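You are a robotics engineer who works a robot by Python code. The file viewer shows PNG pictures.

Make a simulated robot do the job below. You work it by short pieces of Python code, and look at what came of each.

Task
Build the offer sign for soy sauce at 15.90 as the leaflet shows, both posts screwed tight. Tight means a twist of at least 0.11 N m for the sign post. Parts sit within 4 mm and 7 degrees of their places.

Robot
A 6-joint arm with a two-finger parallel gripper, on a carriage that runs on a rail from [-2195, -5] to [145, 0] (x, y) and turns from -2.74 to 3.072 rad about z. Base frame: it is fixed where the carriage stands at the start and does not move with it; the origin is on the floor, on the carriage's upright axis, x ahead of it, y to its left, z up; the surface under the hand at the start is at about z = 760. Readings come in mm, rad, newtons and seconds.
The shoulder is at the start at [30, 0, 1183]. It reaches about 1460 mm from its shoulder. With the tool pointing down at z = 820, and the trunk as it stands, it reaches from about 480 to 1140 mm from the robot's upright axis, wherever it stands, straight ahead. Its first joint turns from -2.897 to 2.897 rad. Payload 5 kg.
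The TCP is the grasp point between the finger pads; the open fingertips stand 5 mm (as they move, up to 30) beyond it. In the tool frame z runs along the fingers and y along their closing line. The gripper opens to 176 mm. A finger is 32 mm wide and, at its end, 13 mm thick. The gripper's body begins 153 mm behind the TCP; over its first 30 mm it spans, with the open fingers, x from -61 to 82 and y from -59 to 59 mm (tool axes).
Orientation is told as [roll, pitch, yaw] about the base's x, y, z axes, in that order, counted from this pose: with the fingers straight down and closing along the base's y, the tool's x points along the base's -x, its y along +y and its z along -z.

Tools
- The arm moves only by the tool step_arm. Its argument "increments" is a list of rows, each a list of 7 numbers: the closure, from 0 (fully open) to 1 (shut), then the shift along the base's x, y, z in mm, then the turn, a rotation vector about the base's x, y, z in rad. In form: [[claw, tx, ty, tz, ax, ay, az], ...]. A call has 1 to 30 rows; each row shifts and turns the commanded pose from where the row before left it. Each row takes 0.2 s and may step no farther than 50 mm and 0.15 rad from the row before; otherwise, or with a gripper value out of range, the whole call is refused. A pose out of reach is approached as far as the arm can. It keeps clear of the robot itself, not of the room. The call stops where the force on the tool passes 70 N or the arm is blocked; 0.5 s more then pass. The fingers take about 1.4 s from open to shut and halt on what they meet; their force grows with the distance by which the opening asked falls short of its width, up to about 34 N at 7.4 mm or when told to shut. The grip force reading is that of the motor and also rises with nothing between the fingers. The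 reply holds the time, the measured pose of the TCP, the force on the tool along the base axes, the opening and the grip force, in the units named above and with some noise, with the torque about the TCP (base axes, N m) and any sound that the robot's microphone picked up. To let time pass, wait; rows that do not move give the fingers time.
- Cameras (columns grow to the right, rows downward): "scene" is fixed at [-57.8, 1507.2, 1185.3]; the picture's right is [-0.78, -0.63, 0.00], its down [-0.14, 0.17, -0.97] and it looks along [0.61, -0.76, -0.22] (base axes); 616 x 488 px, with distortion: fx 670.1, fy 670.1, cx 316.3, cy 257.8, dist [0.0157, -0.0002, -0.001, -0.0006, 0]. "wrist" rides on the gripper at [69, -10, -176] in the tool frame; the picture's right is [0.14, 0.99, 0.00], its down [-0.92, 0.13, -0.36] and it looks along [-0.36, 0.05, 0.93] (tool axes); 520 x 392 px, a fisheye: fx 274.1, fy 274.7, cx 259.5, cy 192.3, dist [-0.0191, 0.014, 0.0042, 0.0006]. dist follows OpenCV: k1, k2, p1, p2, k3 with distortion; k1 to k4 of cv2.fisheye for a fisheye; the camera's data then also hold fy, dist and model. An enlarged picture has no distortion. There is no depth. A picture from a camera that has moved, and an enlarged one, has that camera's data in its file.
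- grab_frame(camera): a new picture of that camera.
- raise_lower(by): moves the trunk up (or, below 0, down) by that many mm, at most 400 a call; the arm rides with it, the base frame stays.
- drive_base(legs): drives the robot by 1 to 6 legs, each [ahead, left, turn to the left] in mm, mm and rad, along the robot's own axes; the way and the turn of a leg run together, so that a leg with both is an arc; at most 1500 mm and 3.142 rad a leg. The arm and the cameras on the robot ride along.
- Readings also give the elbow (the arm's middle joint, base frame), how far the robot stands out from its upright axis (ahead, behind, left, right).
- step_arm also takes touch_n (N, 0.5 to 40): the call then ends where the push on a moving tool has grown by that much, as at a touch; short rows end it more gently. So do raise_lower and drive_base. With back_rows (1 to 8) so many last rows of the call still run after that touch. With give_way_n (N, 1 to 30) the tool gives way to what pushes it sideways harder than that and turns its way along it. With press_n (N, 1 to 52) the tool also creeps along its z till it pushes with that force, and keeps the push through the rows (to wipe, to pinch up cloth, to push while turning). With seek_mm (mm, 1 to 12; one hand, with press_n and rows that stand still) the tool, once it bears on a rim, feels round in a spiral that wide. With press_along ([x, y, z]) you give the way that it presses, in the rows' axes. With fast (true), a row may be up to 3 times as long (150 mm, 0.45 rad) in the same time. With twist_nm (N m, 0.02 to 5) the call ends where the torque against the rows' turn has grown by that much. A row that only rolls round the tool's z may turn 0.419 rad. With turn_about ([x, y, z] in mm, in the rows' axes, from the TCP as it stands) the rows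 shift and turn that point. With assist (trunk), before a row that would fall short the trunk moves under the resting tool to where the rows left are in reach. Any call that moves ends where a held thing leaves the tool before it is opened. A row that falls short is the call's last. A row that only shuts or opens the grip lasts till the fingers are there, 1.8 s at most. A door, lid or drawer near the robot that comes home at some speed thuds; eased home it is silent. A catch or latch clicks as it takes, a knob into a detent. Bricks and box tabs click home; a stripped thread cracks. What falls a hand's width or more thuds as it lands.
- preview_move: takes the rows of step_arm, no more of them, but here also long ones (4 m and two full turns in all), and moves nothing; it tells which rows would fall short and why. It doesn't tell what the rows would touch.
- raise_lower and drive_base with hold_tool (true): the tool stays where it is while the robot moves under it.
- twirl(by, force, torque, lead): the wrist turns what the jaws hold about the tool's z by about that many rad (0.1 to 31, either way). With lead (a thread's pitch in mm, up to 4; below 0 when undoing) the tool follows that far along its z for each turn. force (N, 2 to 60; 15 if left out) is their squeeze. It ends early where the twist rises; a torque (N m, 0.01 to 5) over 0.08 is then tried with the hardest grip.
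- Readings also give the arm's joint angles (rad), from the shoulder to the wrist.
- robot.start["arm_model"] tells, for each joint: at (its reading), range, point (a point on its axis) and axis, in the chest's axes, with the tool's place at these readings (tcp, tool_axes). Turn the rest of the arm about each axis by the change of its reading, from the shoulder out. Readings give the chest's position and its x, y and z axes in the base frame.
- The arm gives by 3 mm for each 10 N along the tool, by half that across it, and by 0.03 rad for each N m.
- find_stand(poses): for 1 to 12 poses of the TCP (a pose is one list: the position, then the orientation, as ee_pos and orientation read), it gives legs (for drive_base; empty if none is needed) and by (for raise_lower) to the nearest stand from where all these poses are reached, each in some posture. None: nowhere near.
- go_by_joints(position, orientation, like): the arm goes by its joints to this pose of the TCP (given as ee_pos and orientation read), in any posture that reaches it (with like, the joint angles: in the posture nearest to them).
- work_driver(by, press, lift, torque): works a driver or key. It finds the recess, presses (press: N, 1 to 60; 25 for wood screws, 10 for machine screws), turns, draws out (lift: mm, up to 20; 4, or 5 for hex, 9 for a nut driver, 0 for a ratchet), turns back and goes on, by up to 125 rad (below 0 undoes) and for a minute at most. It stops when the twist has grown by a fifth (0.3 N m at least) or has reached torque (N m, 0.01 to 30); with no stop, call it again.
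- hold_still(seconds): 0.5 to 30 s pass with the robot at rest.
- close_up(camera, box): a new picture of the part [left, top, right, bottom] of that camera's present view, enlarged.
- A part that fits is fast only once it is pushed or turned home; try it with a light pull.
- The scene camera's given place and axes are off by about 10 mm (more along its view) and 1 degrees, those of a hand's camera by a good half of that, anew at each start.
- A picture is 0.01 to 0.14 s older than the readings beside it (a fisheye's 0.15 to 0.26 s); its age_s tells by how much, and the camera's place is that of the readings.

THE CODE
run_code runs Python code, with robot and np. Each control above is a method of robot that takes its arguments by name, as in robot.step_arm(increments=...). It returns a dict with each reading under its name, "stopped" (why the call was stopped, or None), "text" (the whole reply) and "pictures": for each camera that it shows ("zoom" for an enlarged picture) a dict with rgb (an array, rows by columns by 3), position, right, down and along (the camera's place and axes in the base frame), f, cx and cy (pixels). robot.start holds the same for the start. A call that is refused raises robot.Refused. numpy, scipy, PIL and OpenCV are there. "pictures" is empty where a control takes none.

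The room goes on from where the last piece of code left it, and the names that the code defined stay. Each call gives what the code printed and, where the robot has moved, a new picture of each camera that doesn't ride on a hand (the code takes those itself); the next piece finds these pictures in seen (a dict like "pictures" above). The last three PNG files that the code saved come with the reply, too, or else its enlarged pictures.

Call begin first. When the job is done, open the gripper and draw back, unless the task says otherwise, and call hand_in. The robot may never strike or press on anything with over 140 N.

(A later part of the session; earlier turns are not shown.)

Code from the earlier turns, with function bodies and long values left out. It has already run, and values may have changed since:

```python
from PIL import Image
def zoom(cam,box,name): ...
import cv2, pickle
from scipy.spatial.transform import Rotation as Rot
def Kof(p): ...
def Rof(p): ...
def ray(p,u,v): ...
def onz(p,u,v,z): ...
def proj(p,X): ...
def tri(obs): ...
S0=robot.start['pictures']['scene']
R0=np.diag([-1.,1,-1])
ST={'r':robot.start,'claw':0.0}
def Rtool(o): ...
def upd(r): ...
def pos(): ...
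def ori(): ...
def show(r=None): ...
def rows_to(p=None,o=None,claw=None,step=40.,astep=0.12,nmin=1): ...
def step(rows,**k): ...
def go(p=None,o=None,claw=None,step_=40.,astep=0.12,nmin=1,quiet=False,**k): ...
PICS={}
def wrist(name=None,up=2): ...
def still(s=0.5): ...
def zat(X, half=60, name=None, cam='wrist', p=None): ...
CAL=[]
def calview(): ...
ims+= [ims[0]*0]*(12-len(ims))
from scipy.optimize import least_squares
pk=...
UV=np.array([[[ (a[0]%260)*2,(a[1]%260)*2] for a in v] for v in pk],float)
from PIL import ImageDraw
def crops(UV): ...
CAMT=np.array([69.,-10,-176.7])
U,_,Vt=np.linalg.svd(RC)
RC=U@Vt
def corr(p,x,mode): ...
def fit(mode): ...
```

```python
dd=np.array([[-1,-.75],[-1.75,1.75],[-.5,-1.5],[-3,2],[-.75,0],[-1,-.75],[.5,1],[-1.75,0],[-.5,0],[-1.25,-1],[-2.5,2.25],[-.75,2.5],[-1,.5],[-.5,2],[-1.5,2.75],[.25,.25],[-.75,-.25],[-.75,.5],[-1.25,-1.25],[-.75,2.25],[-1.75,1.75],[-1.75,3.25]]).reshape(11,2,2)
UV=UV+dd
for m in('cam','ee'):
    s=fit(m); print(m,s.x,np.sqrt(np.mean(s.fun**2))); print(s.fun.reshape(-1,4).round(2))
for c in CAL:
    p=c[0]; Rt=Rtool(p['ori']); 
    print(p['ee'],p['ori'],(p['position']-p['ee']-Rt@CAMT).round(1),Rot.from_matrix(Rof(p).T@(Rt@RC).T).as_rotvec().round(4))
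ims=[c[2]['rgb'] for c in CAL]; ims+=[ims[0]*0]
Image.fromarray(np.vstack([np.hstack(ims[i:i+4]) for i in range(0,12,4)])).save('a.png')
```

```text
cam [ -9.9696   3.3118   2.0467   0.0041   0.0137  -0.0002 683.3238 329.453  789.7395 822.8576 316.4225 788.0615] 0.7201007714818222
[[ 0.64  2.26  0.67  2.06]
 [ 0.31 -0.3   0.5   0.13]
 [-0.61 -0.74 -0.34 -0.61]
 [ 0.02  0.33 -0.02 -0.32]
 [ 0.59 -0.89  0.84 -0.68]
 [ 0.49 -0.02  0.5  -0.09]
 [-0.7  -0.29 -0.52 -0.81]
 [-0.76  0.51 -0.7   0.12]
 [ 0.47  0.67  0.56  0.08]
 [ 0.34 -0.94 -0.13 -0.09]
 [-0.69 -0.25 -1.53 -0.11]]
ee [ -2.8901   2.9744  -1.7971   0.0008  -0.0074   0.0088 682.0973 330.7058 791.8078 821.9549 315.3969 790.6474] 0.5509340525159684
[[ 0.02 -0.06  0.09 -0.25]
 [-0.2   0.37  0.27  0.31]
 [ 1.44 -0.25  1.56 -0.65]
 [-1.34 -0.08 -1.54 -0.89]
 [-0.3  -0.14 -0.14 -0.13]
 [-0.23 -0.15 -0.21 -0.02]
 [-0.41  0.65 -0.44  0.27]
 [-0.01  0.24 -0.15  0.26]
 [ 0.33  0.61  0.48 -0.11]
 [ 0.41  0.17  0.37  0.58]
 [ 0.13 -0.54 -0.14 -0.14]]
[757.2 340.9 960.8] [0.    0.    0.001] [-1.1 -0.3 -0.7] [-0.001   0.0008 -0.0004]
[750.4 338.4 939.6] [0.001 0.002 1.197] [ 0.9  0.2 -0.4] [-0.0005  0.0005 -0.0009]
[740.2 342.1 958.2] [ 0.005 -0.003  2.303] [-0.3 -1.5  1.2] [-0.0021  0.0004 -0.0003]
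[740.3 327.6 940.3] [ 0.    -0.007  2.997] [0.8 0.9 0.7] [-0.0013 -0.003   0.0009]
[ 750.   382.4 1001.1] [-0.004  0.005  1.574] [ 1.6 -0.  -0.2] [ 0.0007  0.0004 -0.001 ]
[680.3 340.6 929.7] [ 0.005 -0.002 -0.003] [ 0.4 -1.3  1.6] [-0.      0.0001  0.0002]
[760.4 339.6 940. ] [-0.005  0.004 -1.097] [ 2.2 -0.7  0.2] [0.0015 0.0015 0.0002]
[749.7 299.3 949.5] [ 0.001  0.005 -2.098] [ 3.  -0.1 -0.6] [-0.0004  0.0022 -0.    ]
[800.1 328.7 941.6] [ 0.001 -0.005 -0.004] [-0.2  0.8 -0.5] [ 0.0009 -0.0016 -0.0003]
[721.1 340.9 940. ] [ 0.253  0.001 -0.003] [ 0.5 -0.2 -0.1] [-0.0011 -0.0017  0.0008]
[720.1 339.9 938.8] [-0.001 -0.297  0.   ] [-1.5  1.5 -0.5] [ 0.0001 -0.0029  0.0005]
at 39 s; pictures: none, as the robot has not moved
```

View /workdir/runs/start0/a.png

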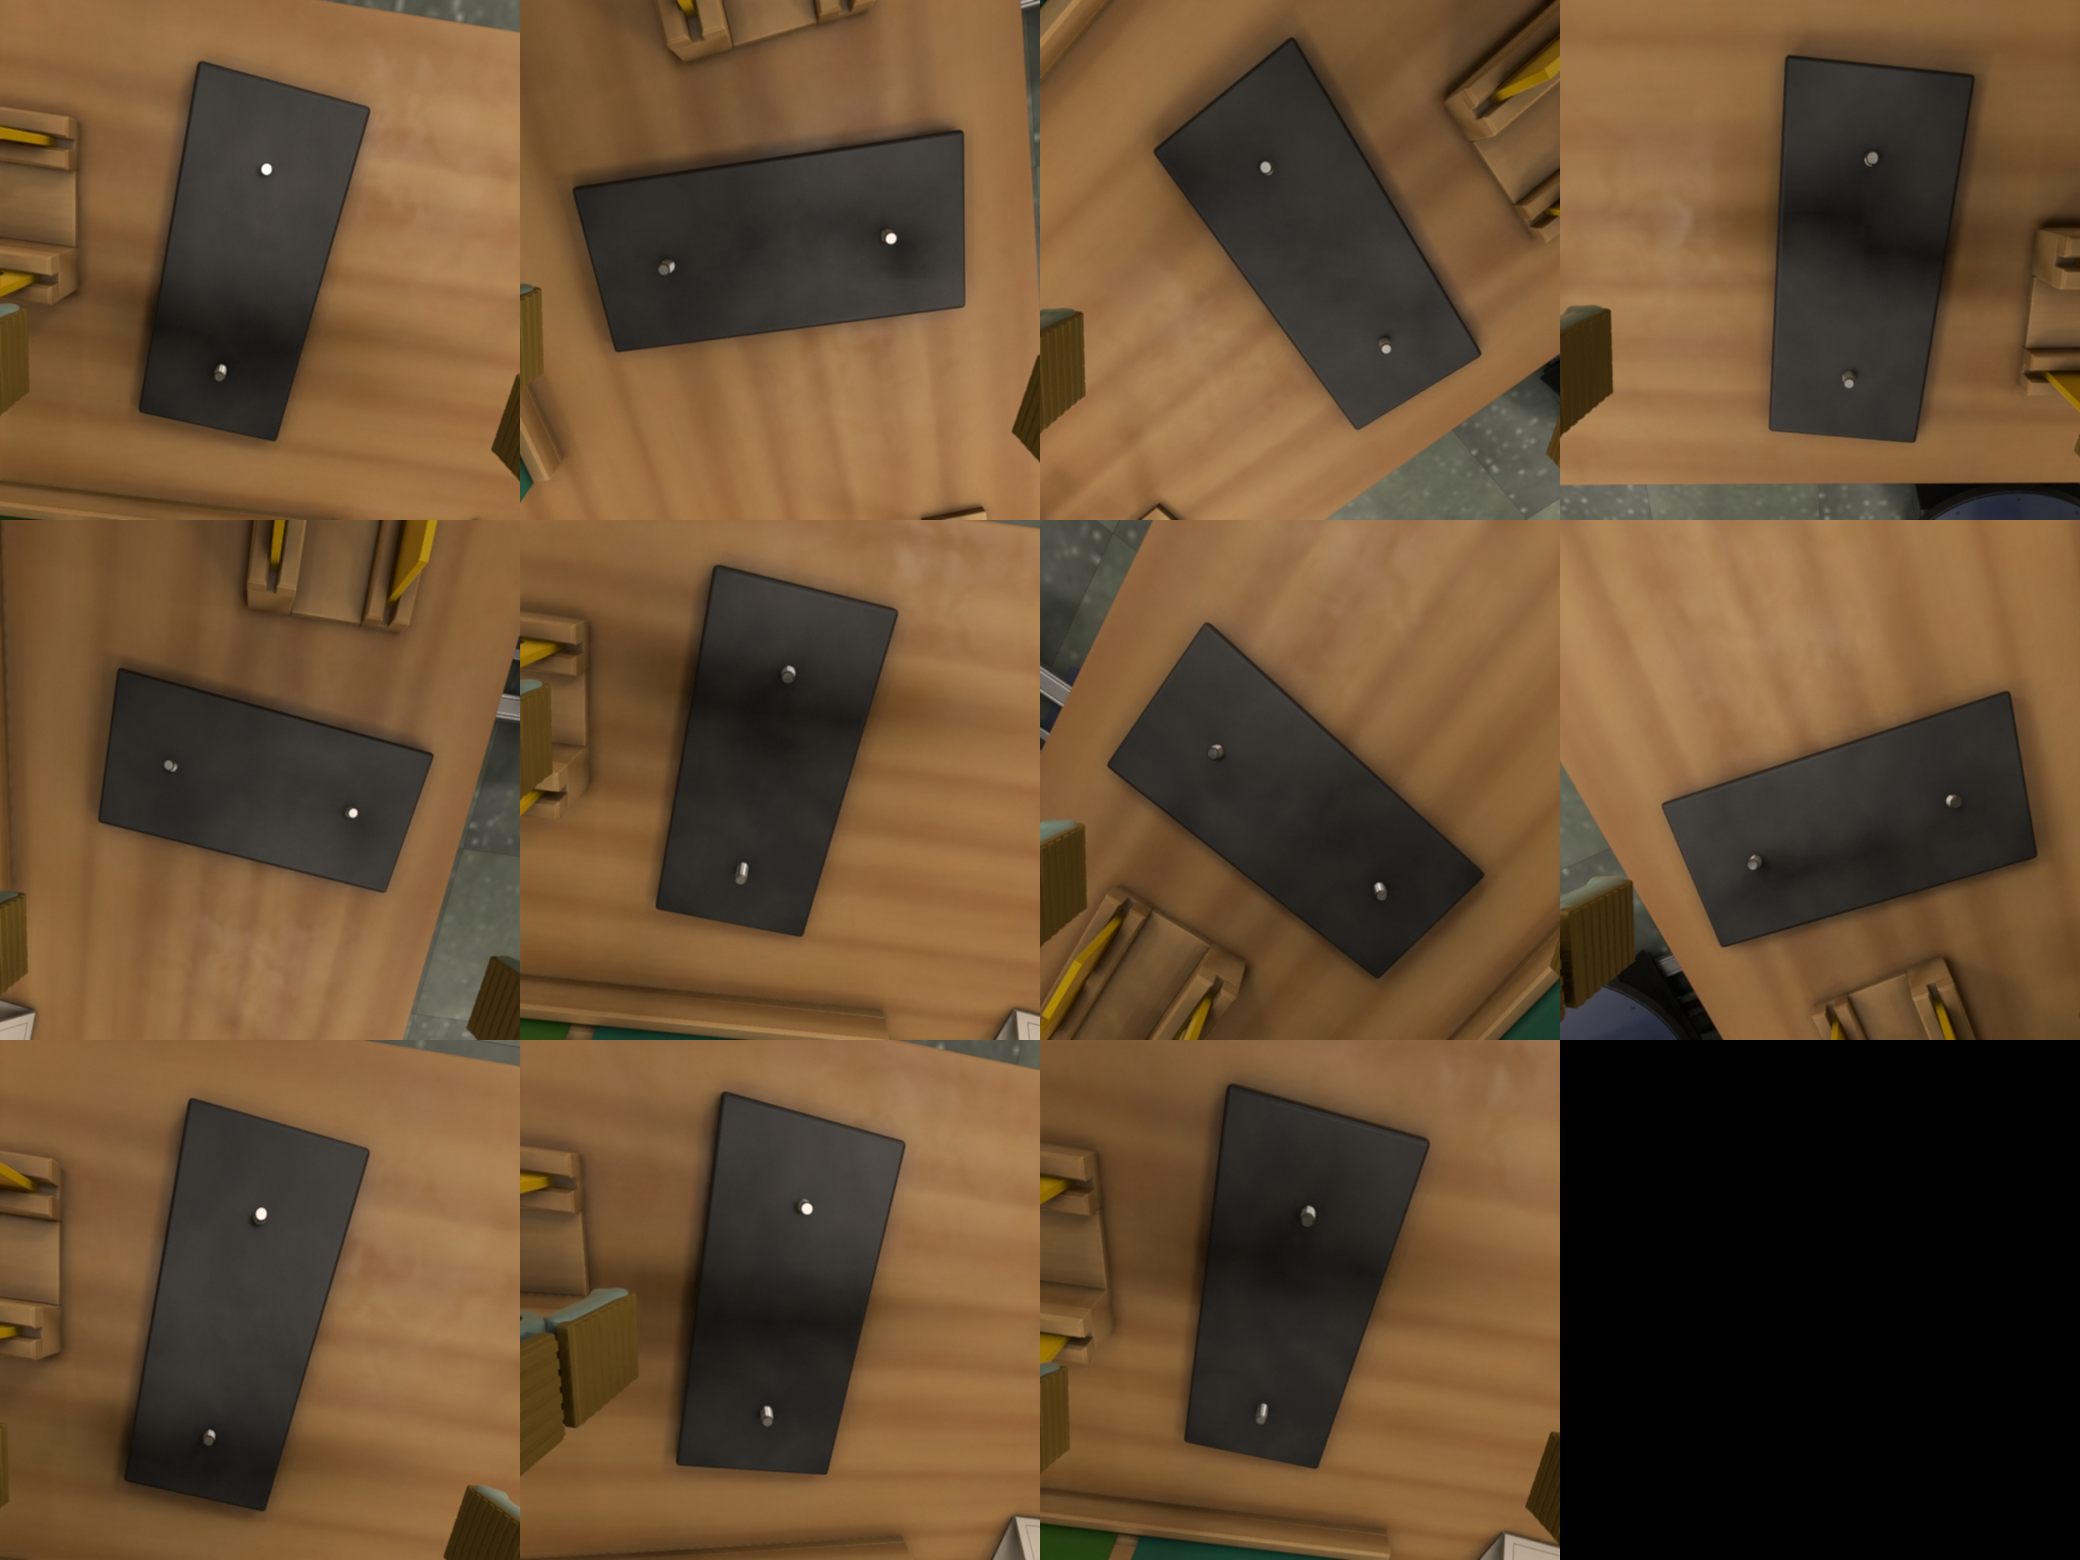

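```python
def grip(c,n=1):
    r=step([[c,0,0,0,0,0,0]]*n); return r
def tcpw(v): return pos()+Rtool(ori())@np.array(v,float)
for c,n in((0.7,'g1'),(0.87,'g2'),(1.0,'g3')):
    grip(c); still(); show(); z=zat(tcpw([0,0,-5]),60,n); print(proj(z,tcpw([0,0,0])))
```

```text
t 40.8 pos [755.7, 339.3, 979.7] ori [0.001, -0.002, 0.001] F [0.7, 0.5, 0.1] T [-0.02, 0.0, 0.0] w 52.9 gf 0.0 stop None
[[260.828  247.6232]]
t 42.0 pos [755.7, 339.3, 979.6] ori [0.001, -0.002, 0.001] F [-0.2, 0.8, 0.3] T [0.0, -0.02, 0.02] w 23.4 gf 0.1 stop None
[[260.8334 247.5092]]
t 43.3 pos [755.7, 339.3, 979.6] ori [0.001, 0.0, 0.001] F [-0.4, 0.1, 0.3] T [-0.05, -0.02, 0.0] w 0.0 gf 23.9 stop None
[[260.8334 247.5092]]
at 43 s; pictures: scene, g1.png, g2.png, g3.png
```

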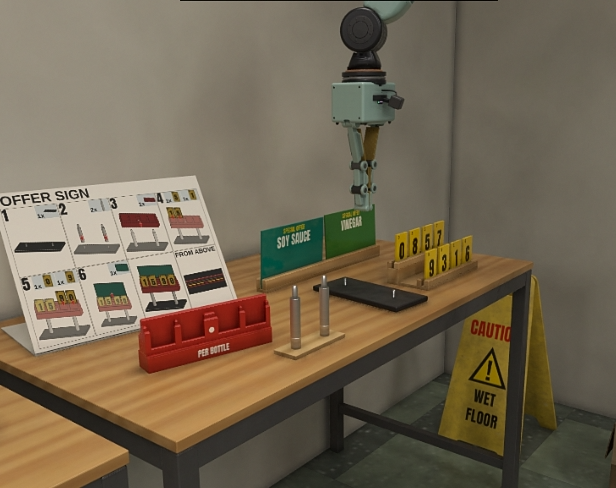

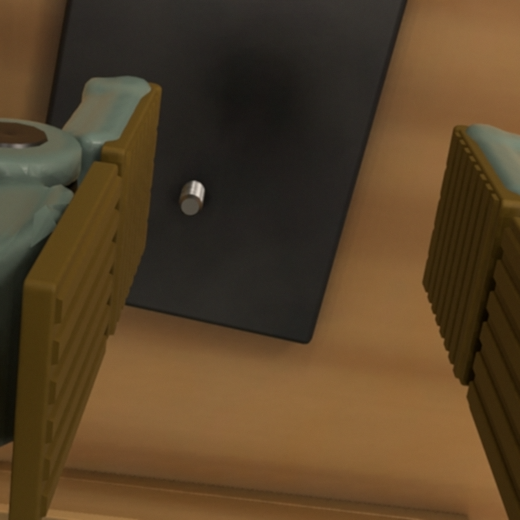

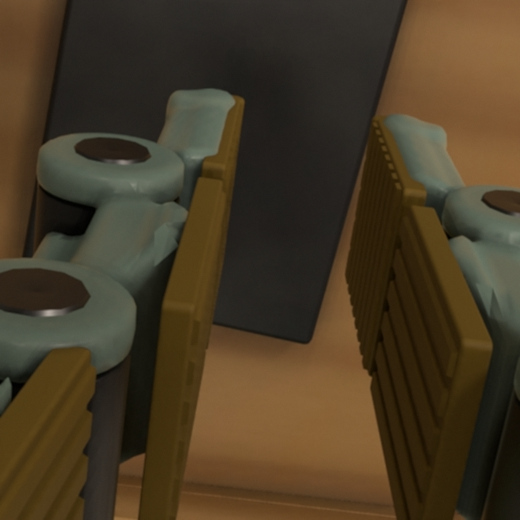

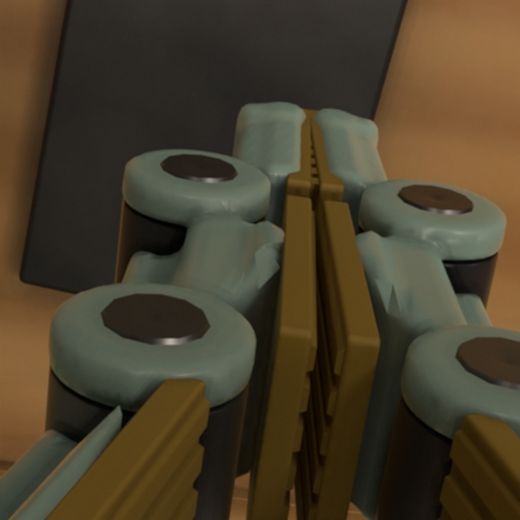

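```python
def contour_base(z):
    rgb=z['rgb'].astype(float); m=((rgb[...,0]-rgb[...,2])<22)&(rgb.max(2)<110)
    m=cv2.morphologyEx(m.astype(np.uint8),cv2.MORPH_OPEN,np.ones((3,3),np.uint8))
    n,lab,stt,_=cv2.connectedComponentsWithStats(m); k=1+np.argmax(stt[1:,4])
    c=max(cv2.findContours((lab==k).astype(np.uint8),cv2.RETR_EXTERNAL,cv2.CHAIN_APPROX_NONE)[0],key=len)[:,0].astype(float)
    return c[::12]
CT=[contour_base(c[2]) for c in CAL]
from scipy.spatial import ConvexHull
def sd_poly(P,pts):
    h=ConvexHull(P); return (pts@h.equations[:,:2].T+h.equations[:,2]).max(1)
def corr2(p,x,a):
    q=dict(p); Rt=Rtool(p['ori']); R1=Rt@RC; t1=p['ee']+Rt@CAMT
    rv=Rot.from_matrix(Rof(p).T@R1.T).as_rotvec()
    Rw=Rot.from_rotvec(rv*a[1]).as_matrix()@R1; t=t1+a[0]*(p['position']-t1)
    q['position']=t+Rw@x[:3]; Rn=Rw@Rot.from_rotvec(x[3:6]).as_matrix()
    q['right'],q['down'],q['along']=Rn.T
    return q
FO=[('g1',1,-1,52.9,(161,87),0),('g1',1,1,52.9,(455,128),0),('g1',-1,-1,52.9,(146,251),0),('g1',-1,1,52.9,(424,286),0),('g2',1,-1,23.4,(244,98),1),('g2',1,1,23.4,(374,119),1),('g2',-1,1,23.4,(346,276),1),('g3',1,0,0,(310,110),2)]
def f(x,a,det=False):
    o1=[];o2=[];o3=[]
    cx,cy,th,sp,zs,L,Wd,zt=x[6:14]; e=np.array([np.cos(th),np.sin(th),0]); n=np.array([-e[1],e[0],0]); C=np.array([cx,cy,0])
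    box=np.array([C+i*L/2*e+j*Wd/2*n+[0,0,zz] for i in(-1,1) for j in(-1,1) for zz in(zt,zt-10)])
    for i,c in enumerate(CAL):
        for j in range(2):
            z=corr2(c[1][j],x,a); X=C+(j-.5)*sp*e+[0,0,zs]
            o1+=list((proj(z,X)[0]-UV[i,j])*np.linalg.norm(X-z['position'])/z['f'])
        z=corr2(c[2],x,a); o2+=list(sd_poly(proj(z,box),CT[i])*350/z['f']*0.25)
    for nm,sx,sy,w,uv,k in FO:
        z=corr2(PICS[nm],x,(0,0)); X=z['ee']+Rtool(z['ori'])@np.array([sx*x[14],sy*w/2,x[15+k]])
        o3+=list((proj(z,X)[0]-uv)*200/z['f']*2)
    if det: return np.array(o1),np.array(o2),np.array(o3)
    return np.r_[o1,o2,o3]
x0=np.r_[np.zeros(6),752,323,-0.1,140,790,240,100,772,15,28,29,30]
for a in[(0,0),(0.5,0.5),(1,1),(0,1),(0.3,0.3),(1,0)]:
    s=least_squares(f,x0,args=(a,),loss='soft_l1',x_scale='jac'); o=f(s.x,a,True)
    print(a,s.x.round(3),[np.sqrt(np.mean(k**2)).round(3) for k in o])
```

```text
(0, 0) [ -2.956   2.084  -1.785  -0.002  -0.007   0.007 751.952 322.846  -0.108 140.234 792.024 238.846 108.901 772.302  15.707  22.135  22.066  20.698] [np.float64(0.605), np.float64(0.186), np.float64(0.4)]
(0.5, 0.5) [ -3.134   1.559  -0.354  -0.003  -0.006   0.002 752.525 322.837  -0.103 140.174 790.811 238.669 108.751 771.277  15.67   23.333  23.3    21.966] [np.float64(0.534), np.float64(0.157), np.float64(0.314)]
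(1, 1) [ -3.257   1.241   1.107  -0.003  -0.005  -0.003 753.101 322.786  -0.097 140.042 789.748 238.695 108.704 769.933  15.614  24.408  24.392  23.099] [np.float64(0.813), np.float64(0.198), np.float64(0.32)]
(0, 1) [ -3.017   2.991  -3.26   -0.001  -0.007   0.006 752.149 322.696  -0.106 140.317 793.424 239.226 109.106 773.348  15.674  20.226  20.148  18.766] [np.float64(0.735), np.float64(0.214), np.float64(0.363)]
(0.3, 0.3) [ -3.071   1.746  -0.946  -0.003  -0.006   0.004 752.294 322.847  -0.105 140.212 791.29  238.699 108.797 771.756  15.687  22.854  22.808  21.462] [np.float64(0.513), np.float64(0.16), np.float64(0.341)]
(1, 0) [ -3.275   0.353   2.413  -0.004  -0.005  -0.002 752.84  322.969  -0.099 139.99  788.481 238.408 108.488 769.034  15.656  26.189  26.182  24.888] [np.float64(0.913), np.float64(0.207), np.float64(0.304)]
at 43 s; pictures: none, as the robot has not moved
```

```python
AA=(0.4,0.4)
s=least_squares(f,x0,args=(AA,),loss='soft_l1',x_scale='jac'); XC=s.x.copy(); print(XC)
def C(p): return corr2(p,XC,AA)
def Ctool(p):
    # camera in the tool frame
    q=dict(p); q['position']=CAMT+RC@XC[:3]; Rn=RC@Rot.from_rotvec(XC[3:6]).as_matrix(); q['right'],q['down'],q['along']=Rn.T; return q
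def wrist(name=None,up=2):
    p=robot.grab_frame(camera='wrist')['pictures']['wrist']; p['ee']=pos(); p['ori']=ori()
    if name:
        PICS[name]=p
        im=Image.fromarray(p['rgb']); im.resize((im.width*up,im.height*up),Image.LANCZOS).save(name+'.png')
    return p
def zat(X,half=60,name=None,cam='wrist',p=None,up=1.5):
    if cam=='wrist':
        if p is None: p=wrist()
        u,v=proj(C(p),X)[0]
    else:
        p=S0; u,v=proj(SC(p),X)[0]
    H,W=p['rgb'].shape[:2]; hw=half; hh=half if cam=='wrist' else half*H/W
    u=np.clip(u,hw,W-hw); v=np.clip(v,hh,H-hh)
    z=robot.close_up(camera=cam,box=[int(round(u-hw)),int(round(v-hh)),int(round(u+hw)),int(round(v+hh))])['pictures']['zoom']
    z['ee']=pos(); z['ori']=ori()
    if name:
        PICS[name]=z; im=Image.fromarray(z['rgb']); im.resize((im.width*2,im.height*2),Image.BICUBIC).save(name+'.png')
    return z
def SC(p): return p
def Z(name,u,v): 
    # point picked in a picture saved at twice its size
    return (C(PICS[name]),(u+.5)/2-.5,(v+.5)/2-.5)
go([690,610,1000],[0,0,0],claw=0.0); still()
p=wrist('w3'); zat([678,610,840],70,'p1',p=p); zat([770,760,800],100,'r1',p=p)
```

```text
[ -3.1035   1.6487  -0.6483  -0.0029  -0.0061   0.0033 752.4098 322.8432  -0.1036 140.1961 791.0412 238.6811 108.7703 771.5226  15.6787  23.098   23.058
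  21.7182]
t 45.2 pos [689.5, 611.6, 999.3] ori [-0.016, -0.003, -0.003] F [-0.1, -0.2, 0.0] T [0.02, 0.03, -0.02] w 175.9 gf 0.1 stop None
at 46 s; pictures: scene, w3.png, p1.png, r1.png
```

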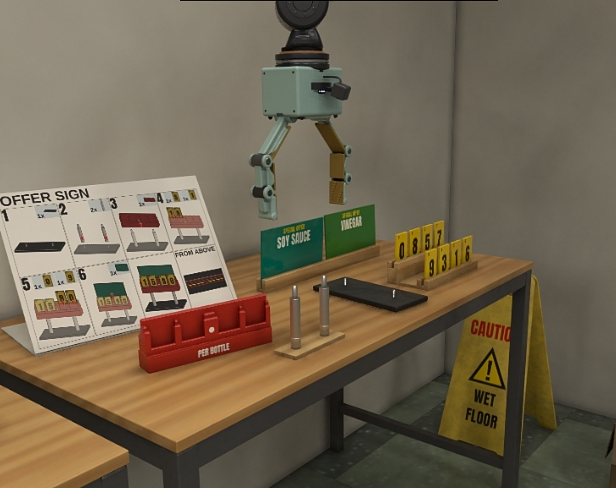

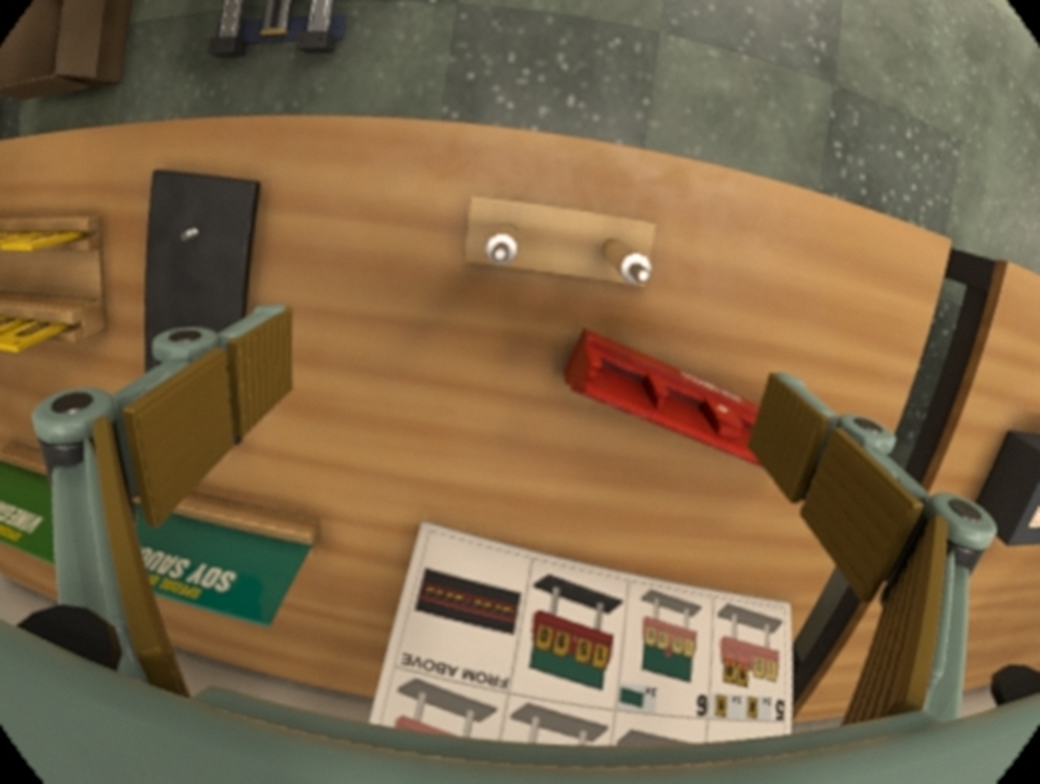

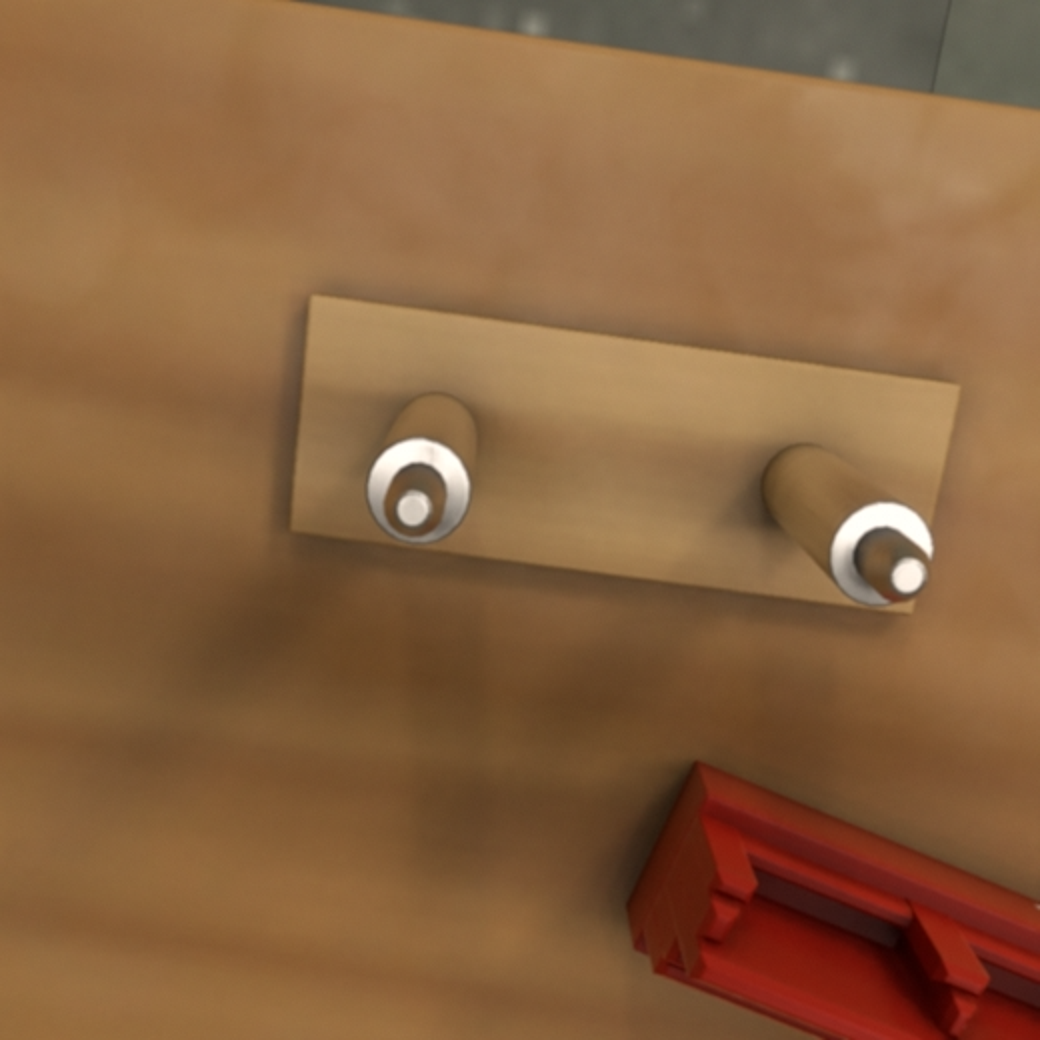

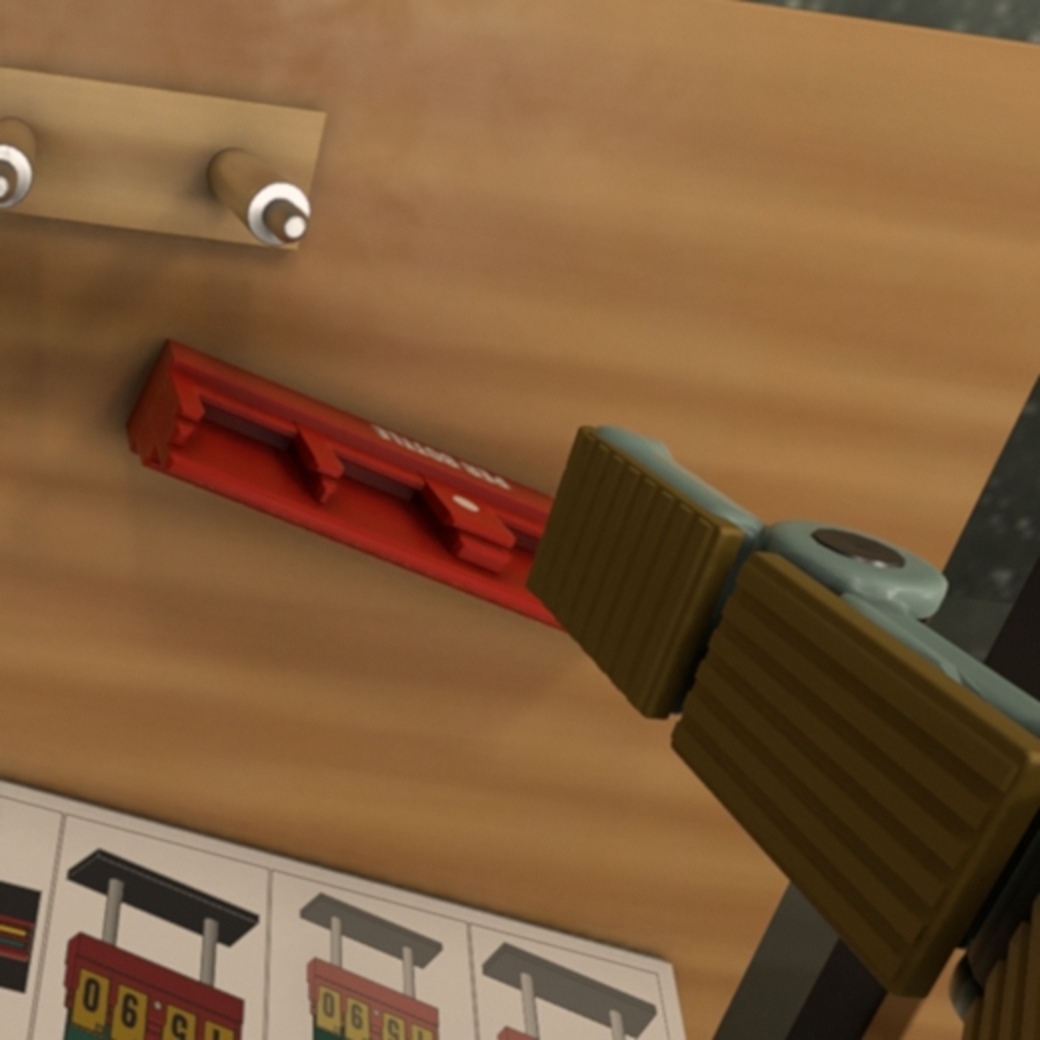

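```python
go([620,620,960],[0,0,0]); still(); zat([678,620,840],80,'p2')
go([680,590,970],[0,0,1.57]); still(); zat([678,620,840],80,'p3')
go([690,650,970],[0,0,-1.57]); still(); zat([678,620,840],80,'p4')
```

```text
t 46.7 pos [617.9, 621.4, 960.8] ori [0.001, -0.013, 0.005] F [-1.7, -0.5, -0.5] T [0.08, -0.14, 0.0] w 175.9 gf 0.1 stop None
t 50.4 pos [679.7, 590.6, 967.8] ori [0.006, 0.004, 1.577] F [-0.6, 0.1, -0.7] T [-0.08, 0.01, -0.02] w 175.9 gf 0.0 stop None
t 56.7 pos [690.5, 649.4, 971.3] ori [-0.005, -0.001, -1.57] F [0.7, 0.1, 0.6] T [-0.03, 0.09, -0.01] w 176.2 gf 0.1 stop None
at 57 s; pictures: scene, p2.png, p3.png, p4.png
```

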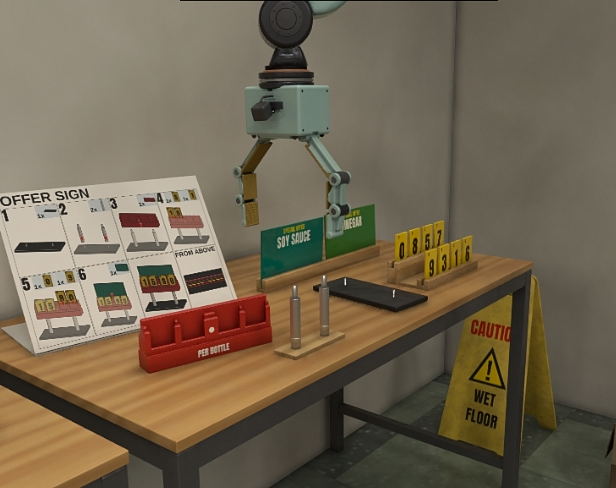

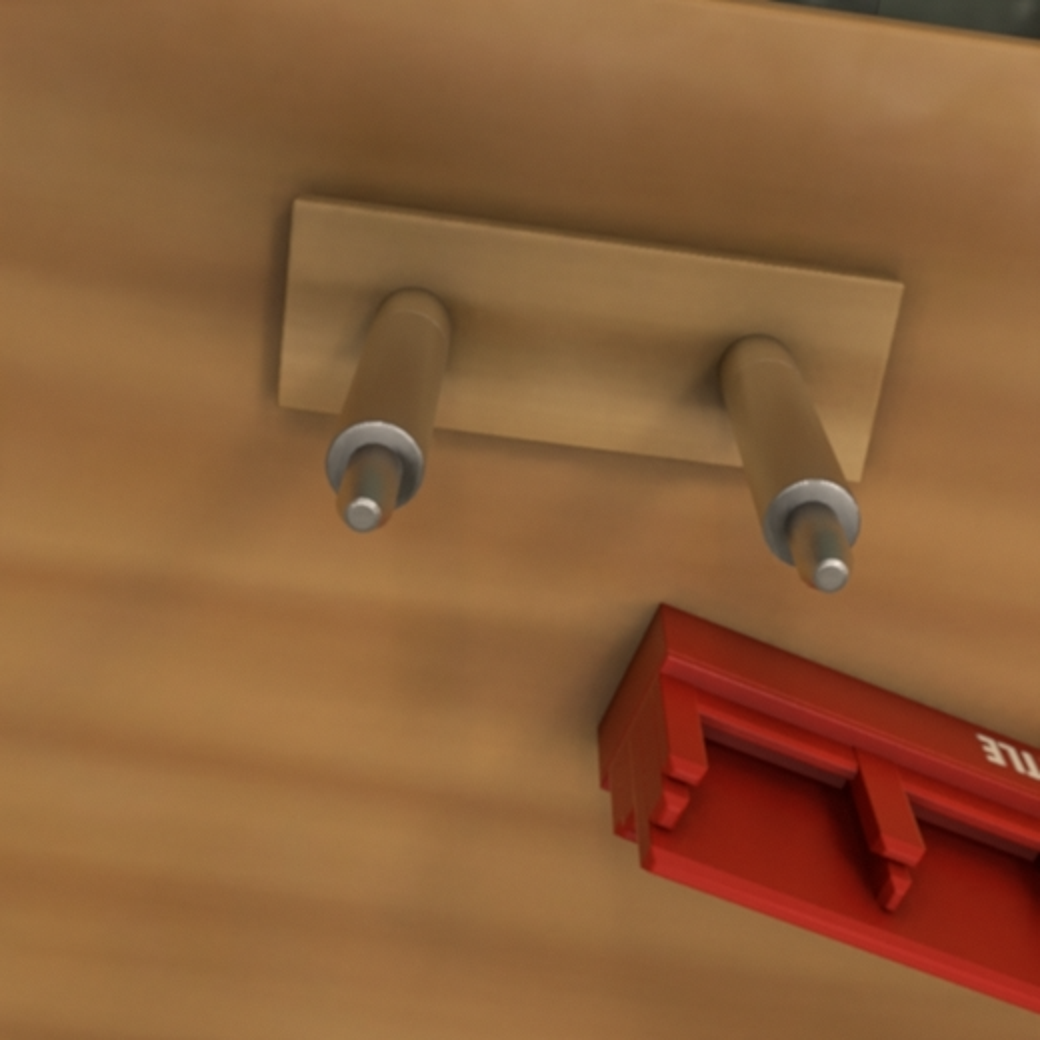

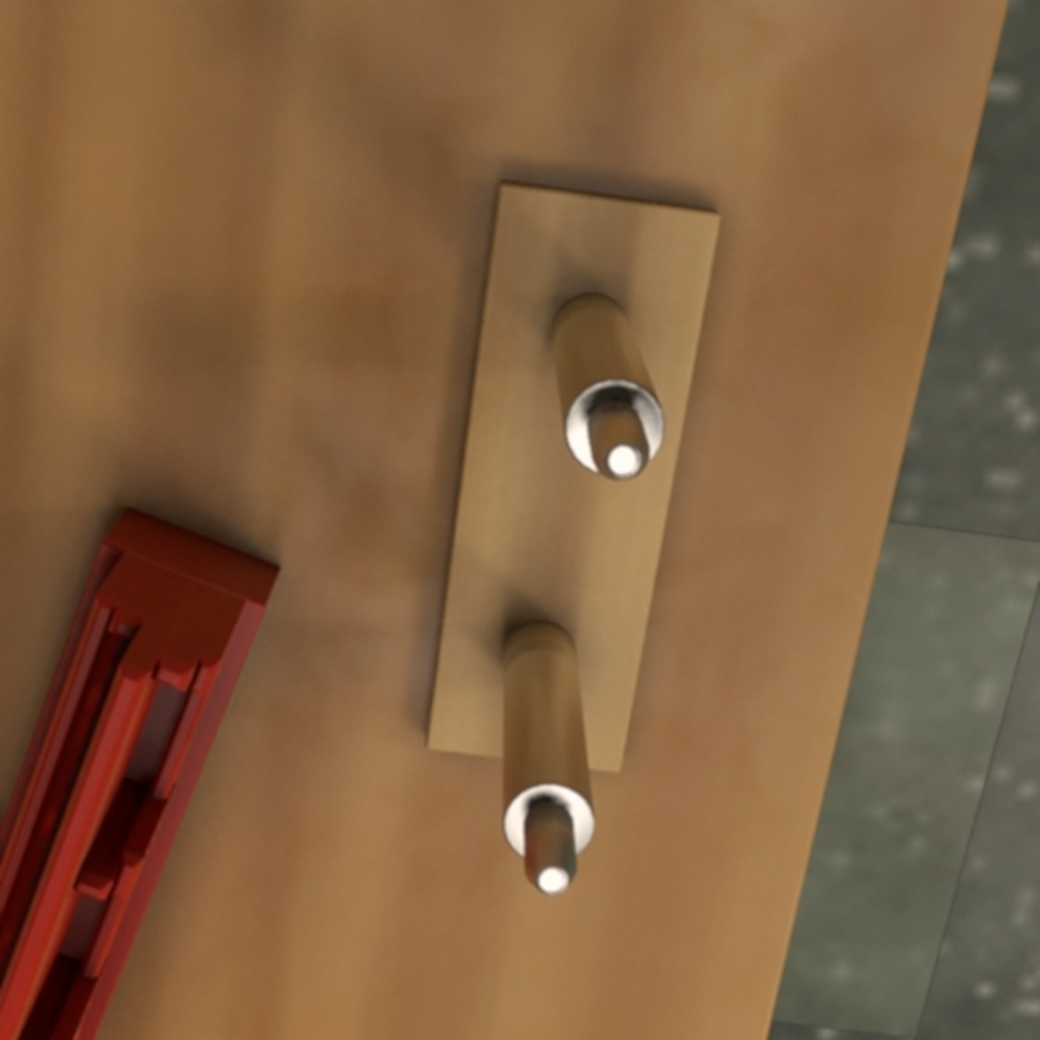

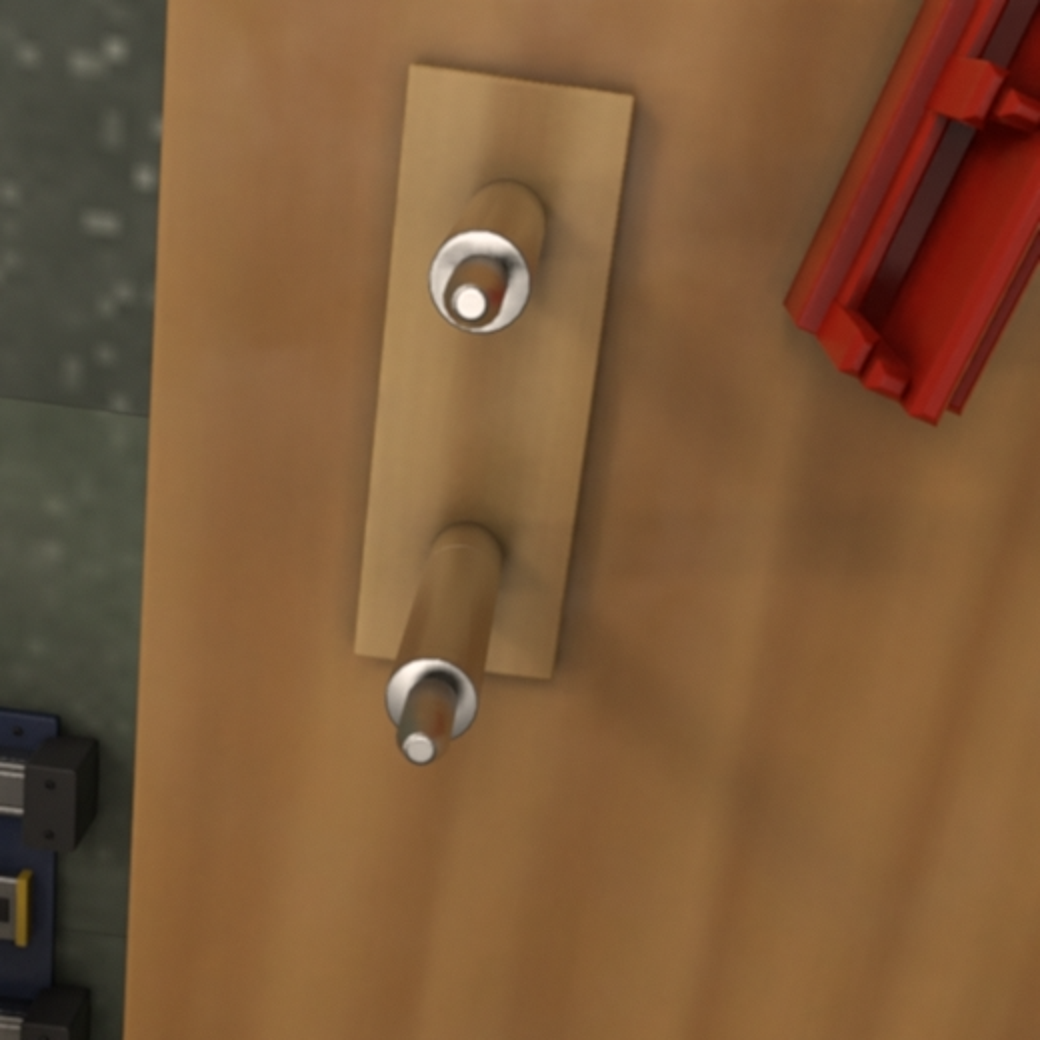

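```python
np.set_printoptions(precision=2,suppress=True,linewidth=160)
T={}
T['tipA']=tri([Z('p1',413,509),Z('p2',363,514),Z('p3',623,460),Z('p4',418,747)])
T['tipB']=tri([Z('p1',908,576),Z('p2',831,574),Z('p3',552,880),Z('p4',469,302)])
T['shA']=tri([Z('p1',419,490),Z('p2',376,465),Z('p3',615,428),Z('p4',432,700)])
T['shB']=tri([Z('p1',882,553),Z('p2',811,522),Z('p3',549,825),Z('p4',480,282)])
T['h1']=tri([Z('p1',312,296),Z('p2',296,200),Z('p3',719,214),Z('p4',355,653)])
T['h2']=tri([Z('p1',959,386),Z('p2',903,284),Z('p3',620,771),Z('p4',411,66)])
T['h3']=tri([Z('p1',911,613),Z('p2',861,481),Z('p3',428,748),Z('p4',633,97)])
T['h4']=tri([Z('p1',292,530),Z('p2',279,404),Z('p3',501,184),Z('p4',551,678)])
T['railc']=tri([Z('p1',697,762),Z('p2',662,603),Z('p3',279,568),Z('p4',785,303)])
for k,v in T.items(): print(k,v)
z=C(PICS['p1']); d=(T['shA'][0]-z['position'])@z['along']; print('dia',103/2*d/z['f'])
```

```text
tipA (array([664.29, 591.56, 881.35]), array([0.19, 0.05, 0.31, 0.45]))
tipB (array([664.44, 671.48, 881.25]), array([0.4 , 0.13, 0.46, 0.49]))
shA (array([664.34, 591.55, 859.1 ]), array([0.13, 0.21, 0.21, 0.2 ]))
shB (array([664.48, 671.48, 859.27]), array([0.49, 0.3 , 0.36, 0.35]))
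h1 (array([639.74, 561.95, 767.68]), array([0.42, 0.11, 0.41, 0.38]))
h2 (array([639.86, 701.17, 768.06]), array([0.53, 0.19, 0.5 , 0.39]))
h3 (array([688.92, 701.53, 767.89]), array([0.53, 0.38, 0.61, 0.48]))
h4 (array([688.98, 562.06, 767.34]), array([0.6 , 0.07, 0.4 , 0.36]))
railc (array([731.  , 660.95, 760.98]), array([0.64, 0.08, 0.41, 0.38]))
dia 17.564217383257617
at 57 s; pictures: none, as the robot has not moved
```

```python
np.set_printoptions(precision=3,suppress=True,linewidth=160)
def cl(w): return float(np.clip(1-w/176.5,0,1))
def est():
    p=wrist(); Rt=Rtool(p['ori']); R1=Rt@RC; t1=p['ee']+Rt@CAMT
    rv=Rot.from_matrix(Rof(p).T@R1.T).as_rotvec()
    Rn=Rot.from_rotvec(rv*AA[1]).as_matrix()@Rt; t=t1+AA[0]*(p['position']-t1)
    return t-Rn@CAMT, Rot.from_matrix(Rn@R0.T).as_euler('xyz')
def fine(P,o,tol=0.35,atol=0.003,n=4,verbose=True,**k):
    for i in range(n):
        e,eo=est(); d=np.array(P,float)-e; rv=(Rot.from_euler('xyz',o)*Rot.from_euler('xyz',eo).inv()).as_rotvec()
        if verbose: print('  err',d,rv)
        if np.abs(d).max()<tol and np.abs(rv).max()<atol: break
        m=int(max(1,np.ceil(np.linalg.norm(d)/30),np.ceil(np.linalg.norm(rv)/.1)))
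        r=step([[ST['claw'],*(d/m),*(rv/m)]]*m,**k)
        if r['stopped']: show(); break
        still(0.5)
    return est()
go([664.3,591.5,960],[0,0,0],claw=cl(50))
go([664.3,591.5,915],[0,0,0]); still()
print(fine([664.3,591.5,915],[0,0,0])); show()
z=zat([664.3,591.5,870],50,'p5')
print(proj(C(z),[[664.3,591.5,881.3],[664.3,591.5,859.2]])*2+.5)
```

```text
t 60.4 pos [663.3, 592.6, 959.6] ori [0.004, 0.0, 0.004] F [0.0, -0.5, 0.2] T [0.07, -0.02, 0.0] w 49.9 gf 0.1 stop None
t 61.2 pos [664.4, 590.9, 917.1] ori [-0.001, 0.005, -0.01] F [0.0, 0.0, -0.7] T [-0.01, 0.0, -0.01] w 49.9 gf 0.1 stop None
  err [-0.218  0.16  -1.551] [ 0.    -0.003  0.009]
  err [-1.258  0.348  0.238] [-0.001 -0.003 -0.001]
  err [ 0.538  0.403 -0.378] [ 0.001  0.01  -0.002]
  err [ 0.612 -0.77   1.196] [-0.    -0.002 -0.001]
(array([664.253, 591.743, 915.06 ]), array([0.   , 0.003, 0.   ]))
t 65.9 pos [663.9, 592.3, 915.0] ori [0.0, 0.002, 0.0] F [-0.1, 0.6, 0.4] T [-0.01, 0.0, 0.02] w 49.9 gf 0.1 stop None
[[518.125 566.941]
 [514.329 490.5  ]]
at 66 s; pictures: scene, p5.png
```

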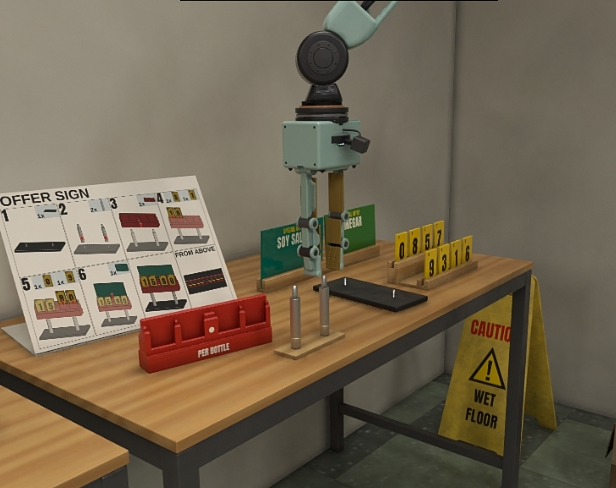

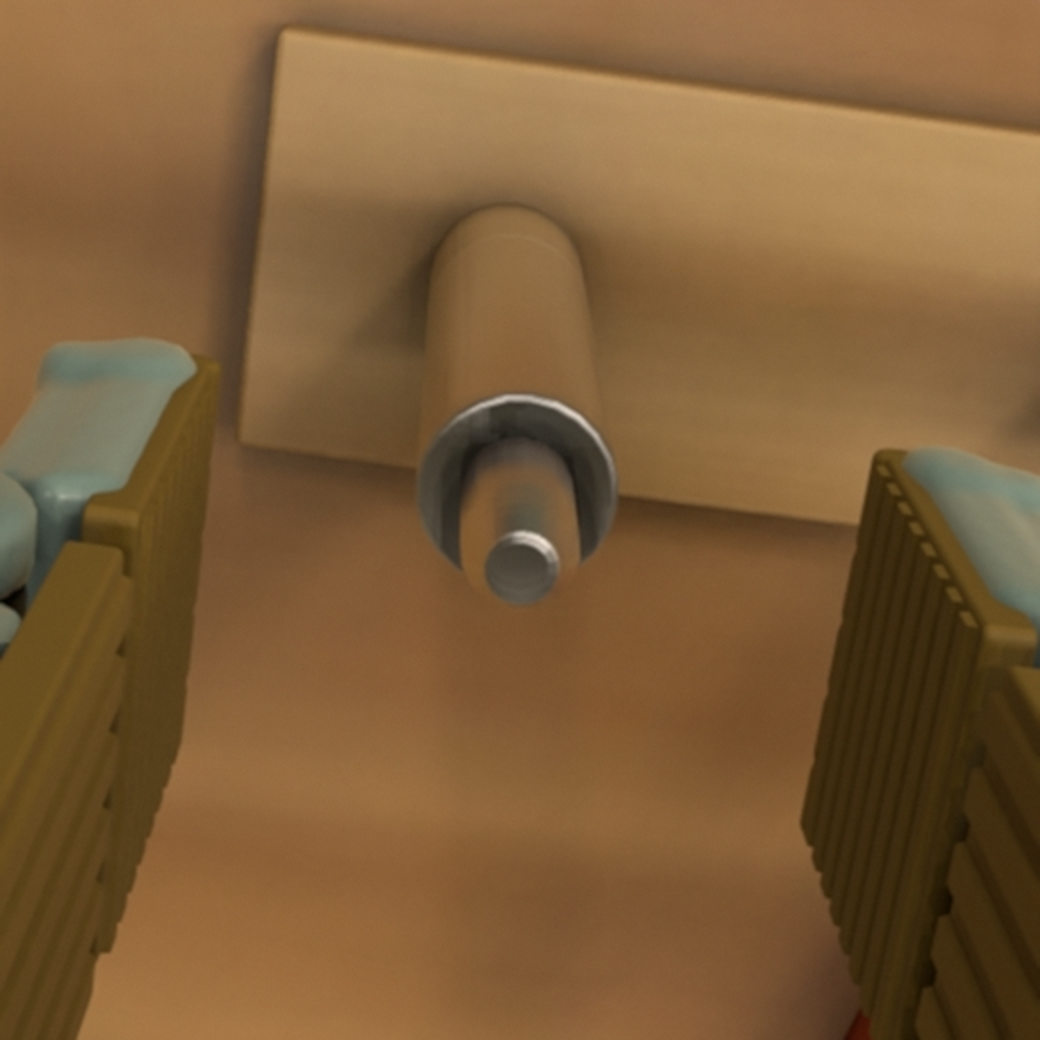

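```python
go([664.3,591.7,846],[0,0,0],step_=15,touch_n=6); still()
print(fine([664.3,591.7,846],[0,0,0],n=5)); show()
def intool(name,u,v,ztool):
    q=Ctool(PICS[name]); return onz(q,(u+.5)/2-.5,(v+.5)/2-.5,ztool)
z=zat([664.3,591.5,860],50,'p5')
print(proj(C(z),[[664.3,591.7,881.3],[664.3,591.7,859.2]])*2+.5)
```

```text
t 69.1 pos [664.4, 588.8, 845.2] ori [0.0, 0.003, 0.0] F [-0.5, 0.1, 0.2] T [0.0, 0.03, 0.0] w 49.9 gf 0.1 stop None
  err [-0.267  2.391  0.3  ] [ 0.    -0.003 -0.   ]
  err [-0.115 -1.849 -0.924] [-0.    -0.002 -0.   ]
  err [-1.159 -0.518  0.93 ] [0.    0.009 0.   ]
  err [ 0.568  1.43  -0.048] [-0.001 -0.003 -0.001]
  err [ 0.809  0.558 -0.606] [-0.001 -0.003 -0.   ]
(array([664.213, 592.899, 846.859]), array([-0.005, -0.002,  0.   ]))
t 74.8 pos [664.2, 592.7, 847.2] ori [-0.005, -0.003, 0.0] F [-0.5, 0.4, 0.3] T [0.02, 0.01, 0.0] w 49.9 gf 0.0 stop None
[[527.847 656.272]
 [524.871 508.043]]
at 75 s; pictures: scene, p5.png
```

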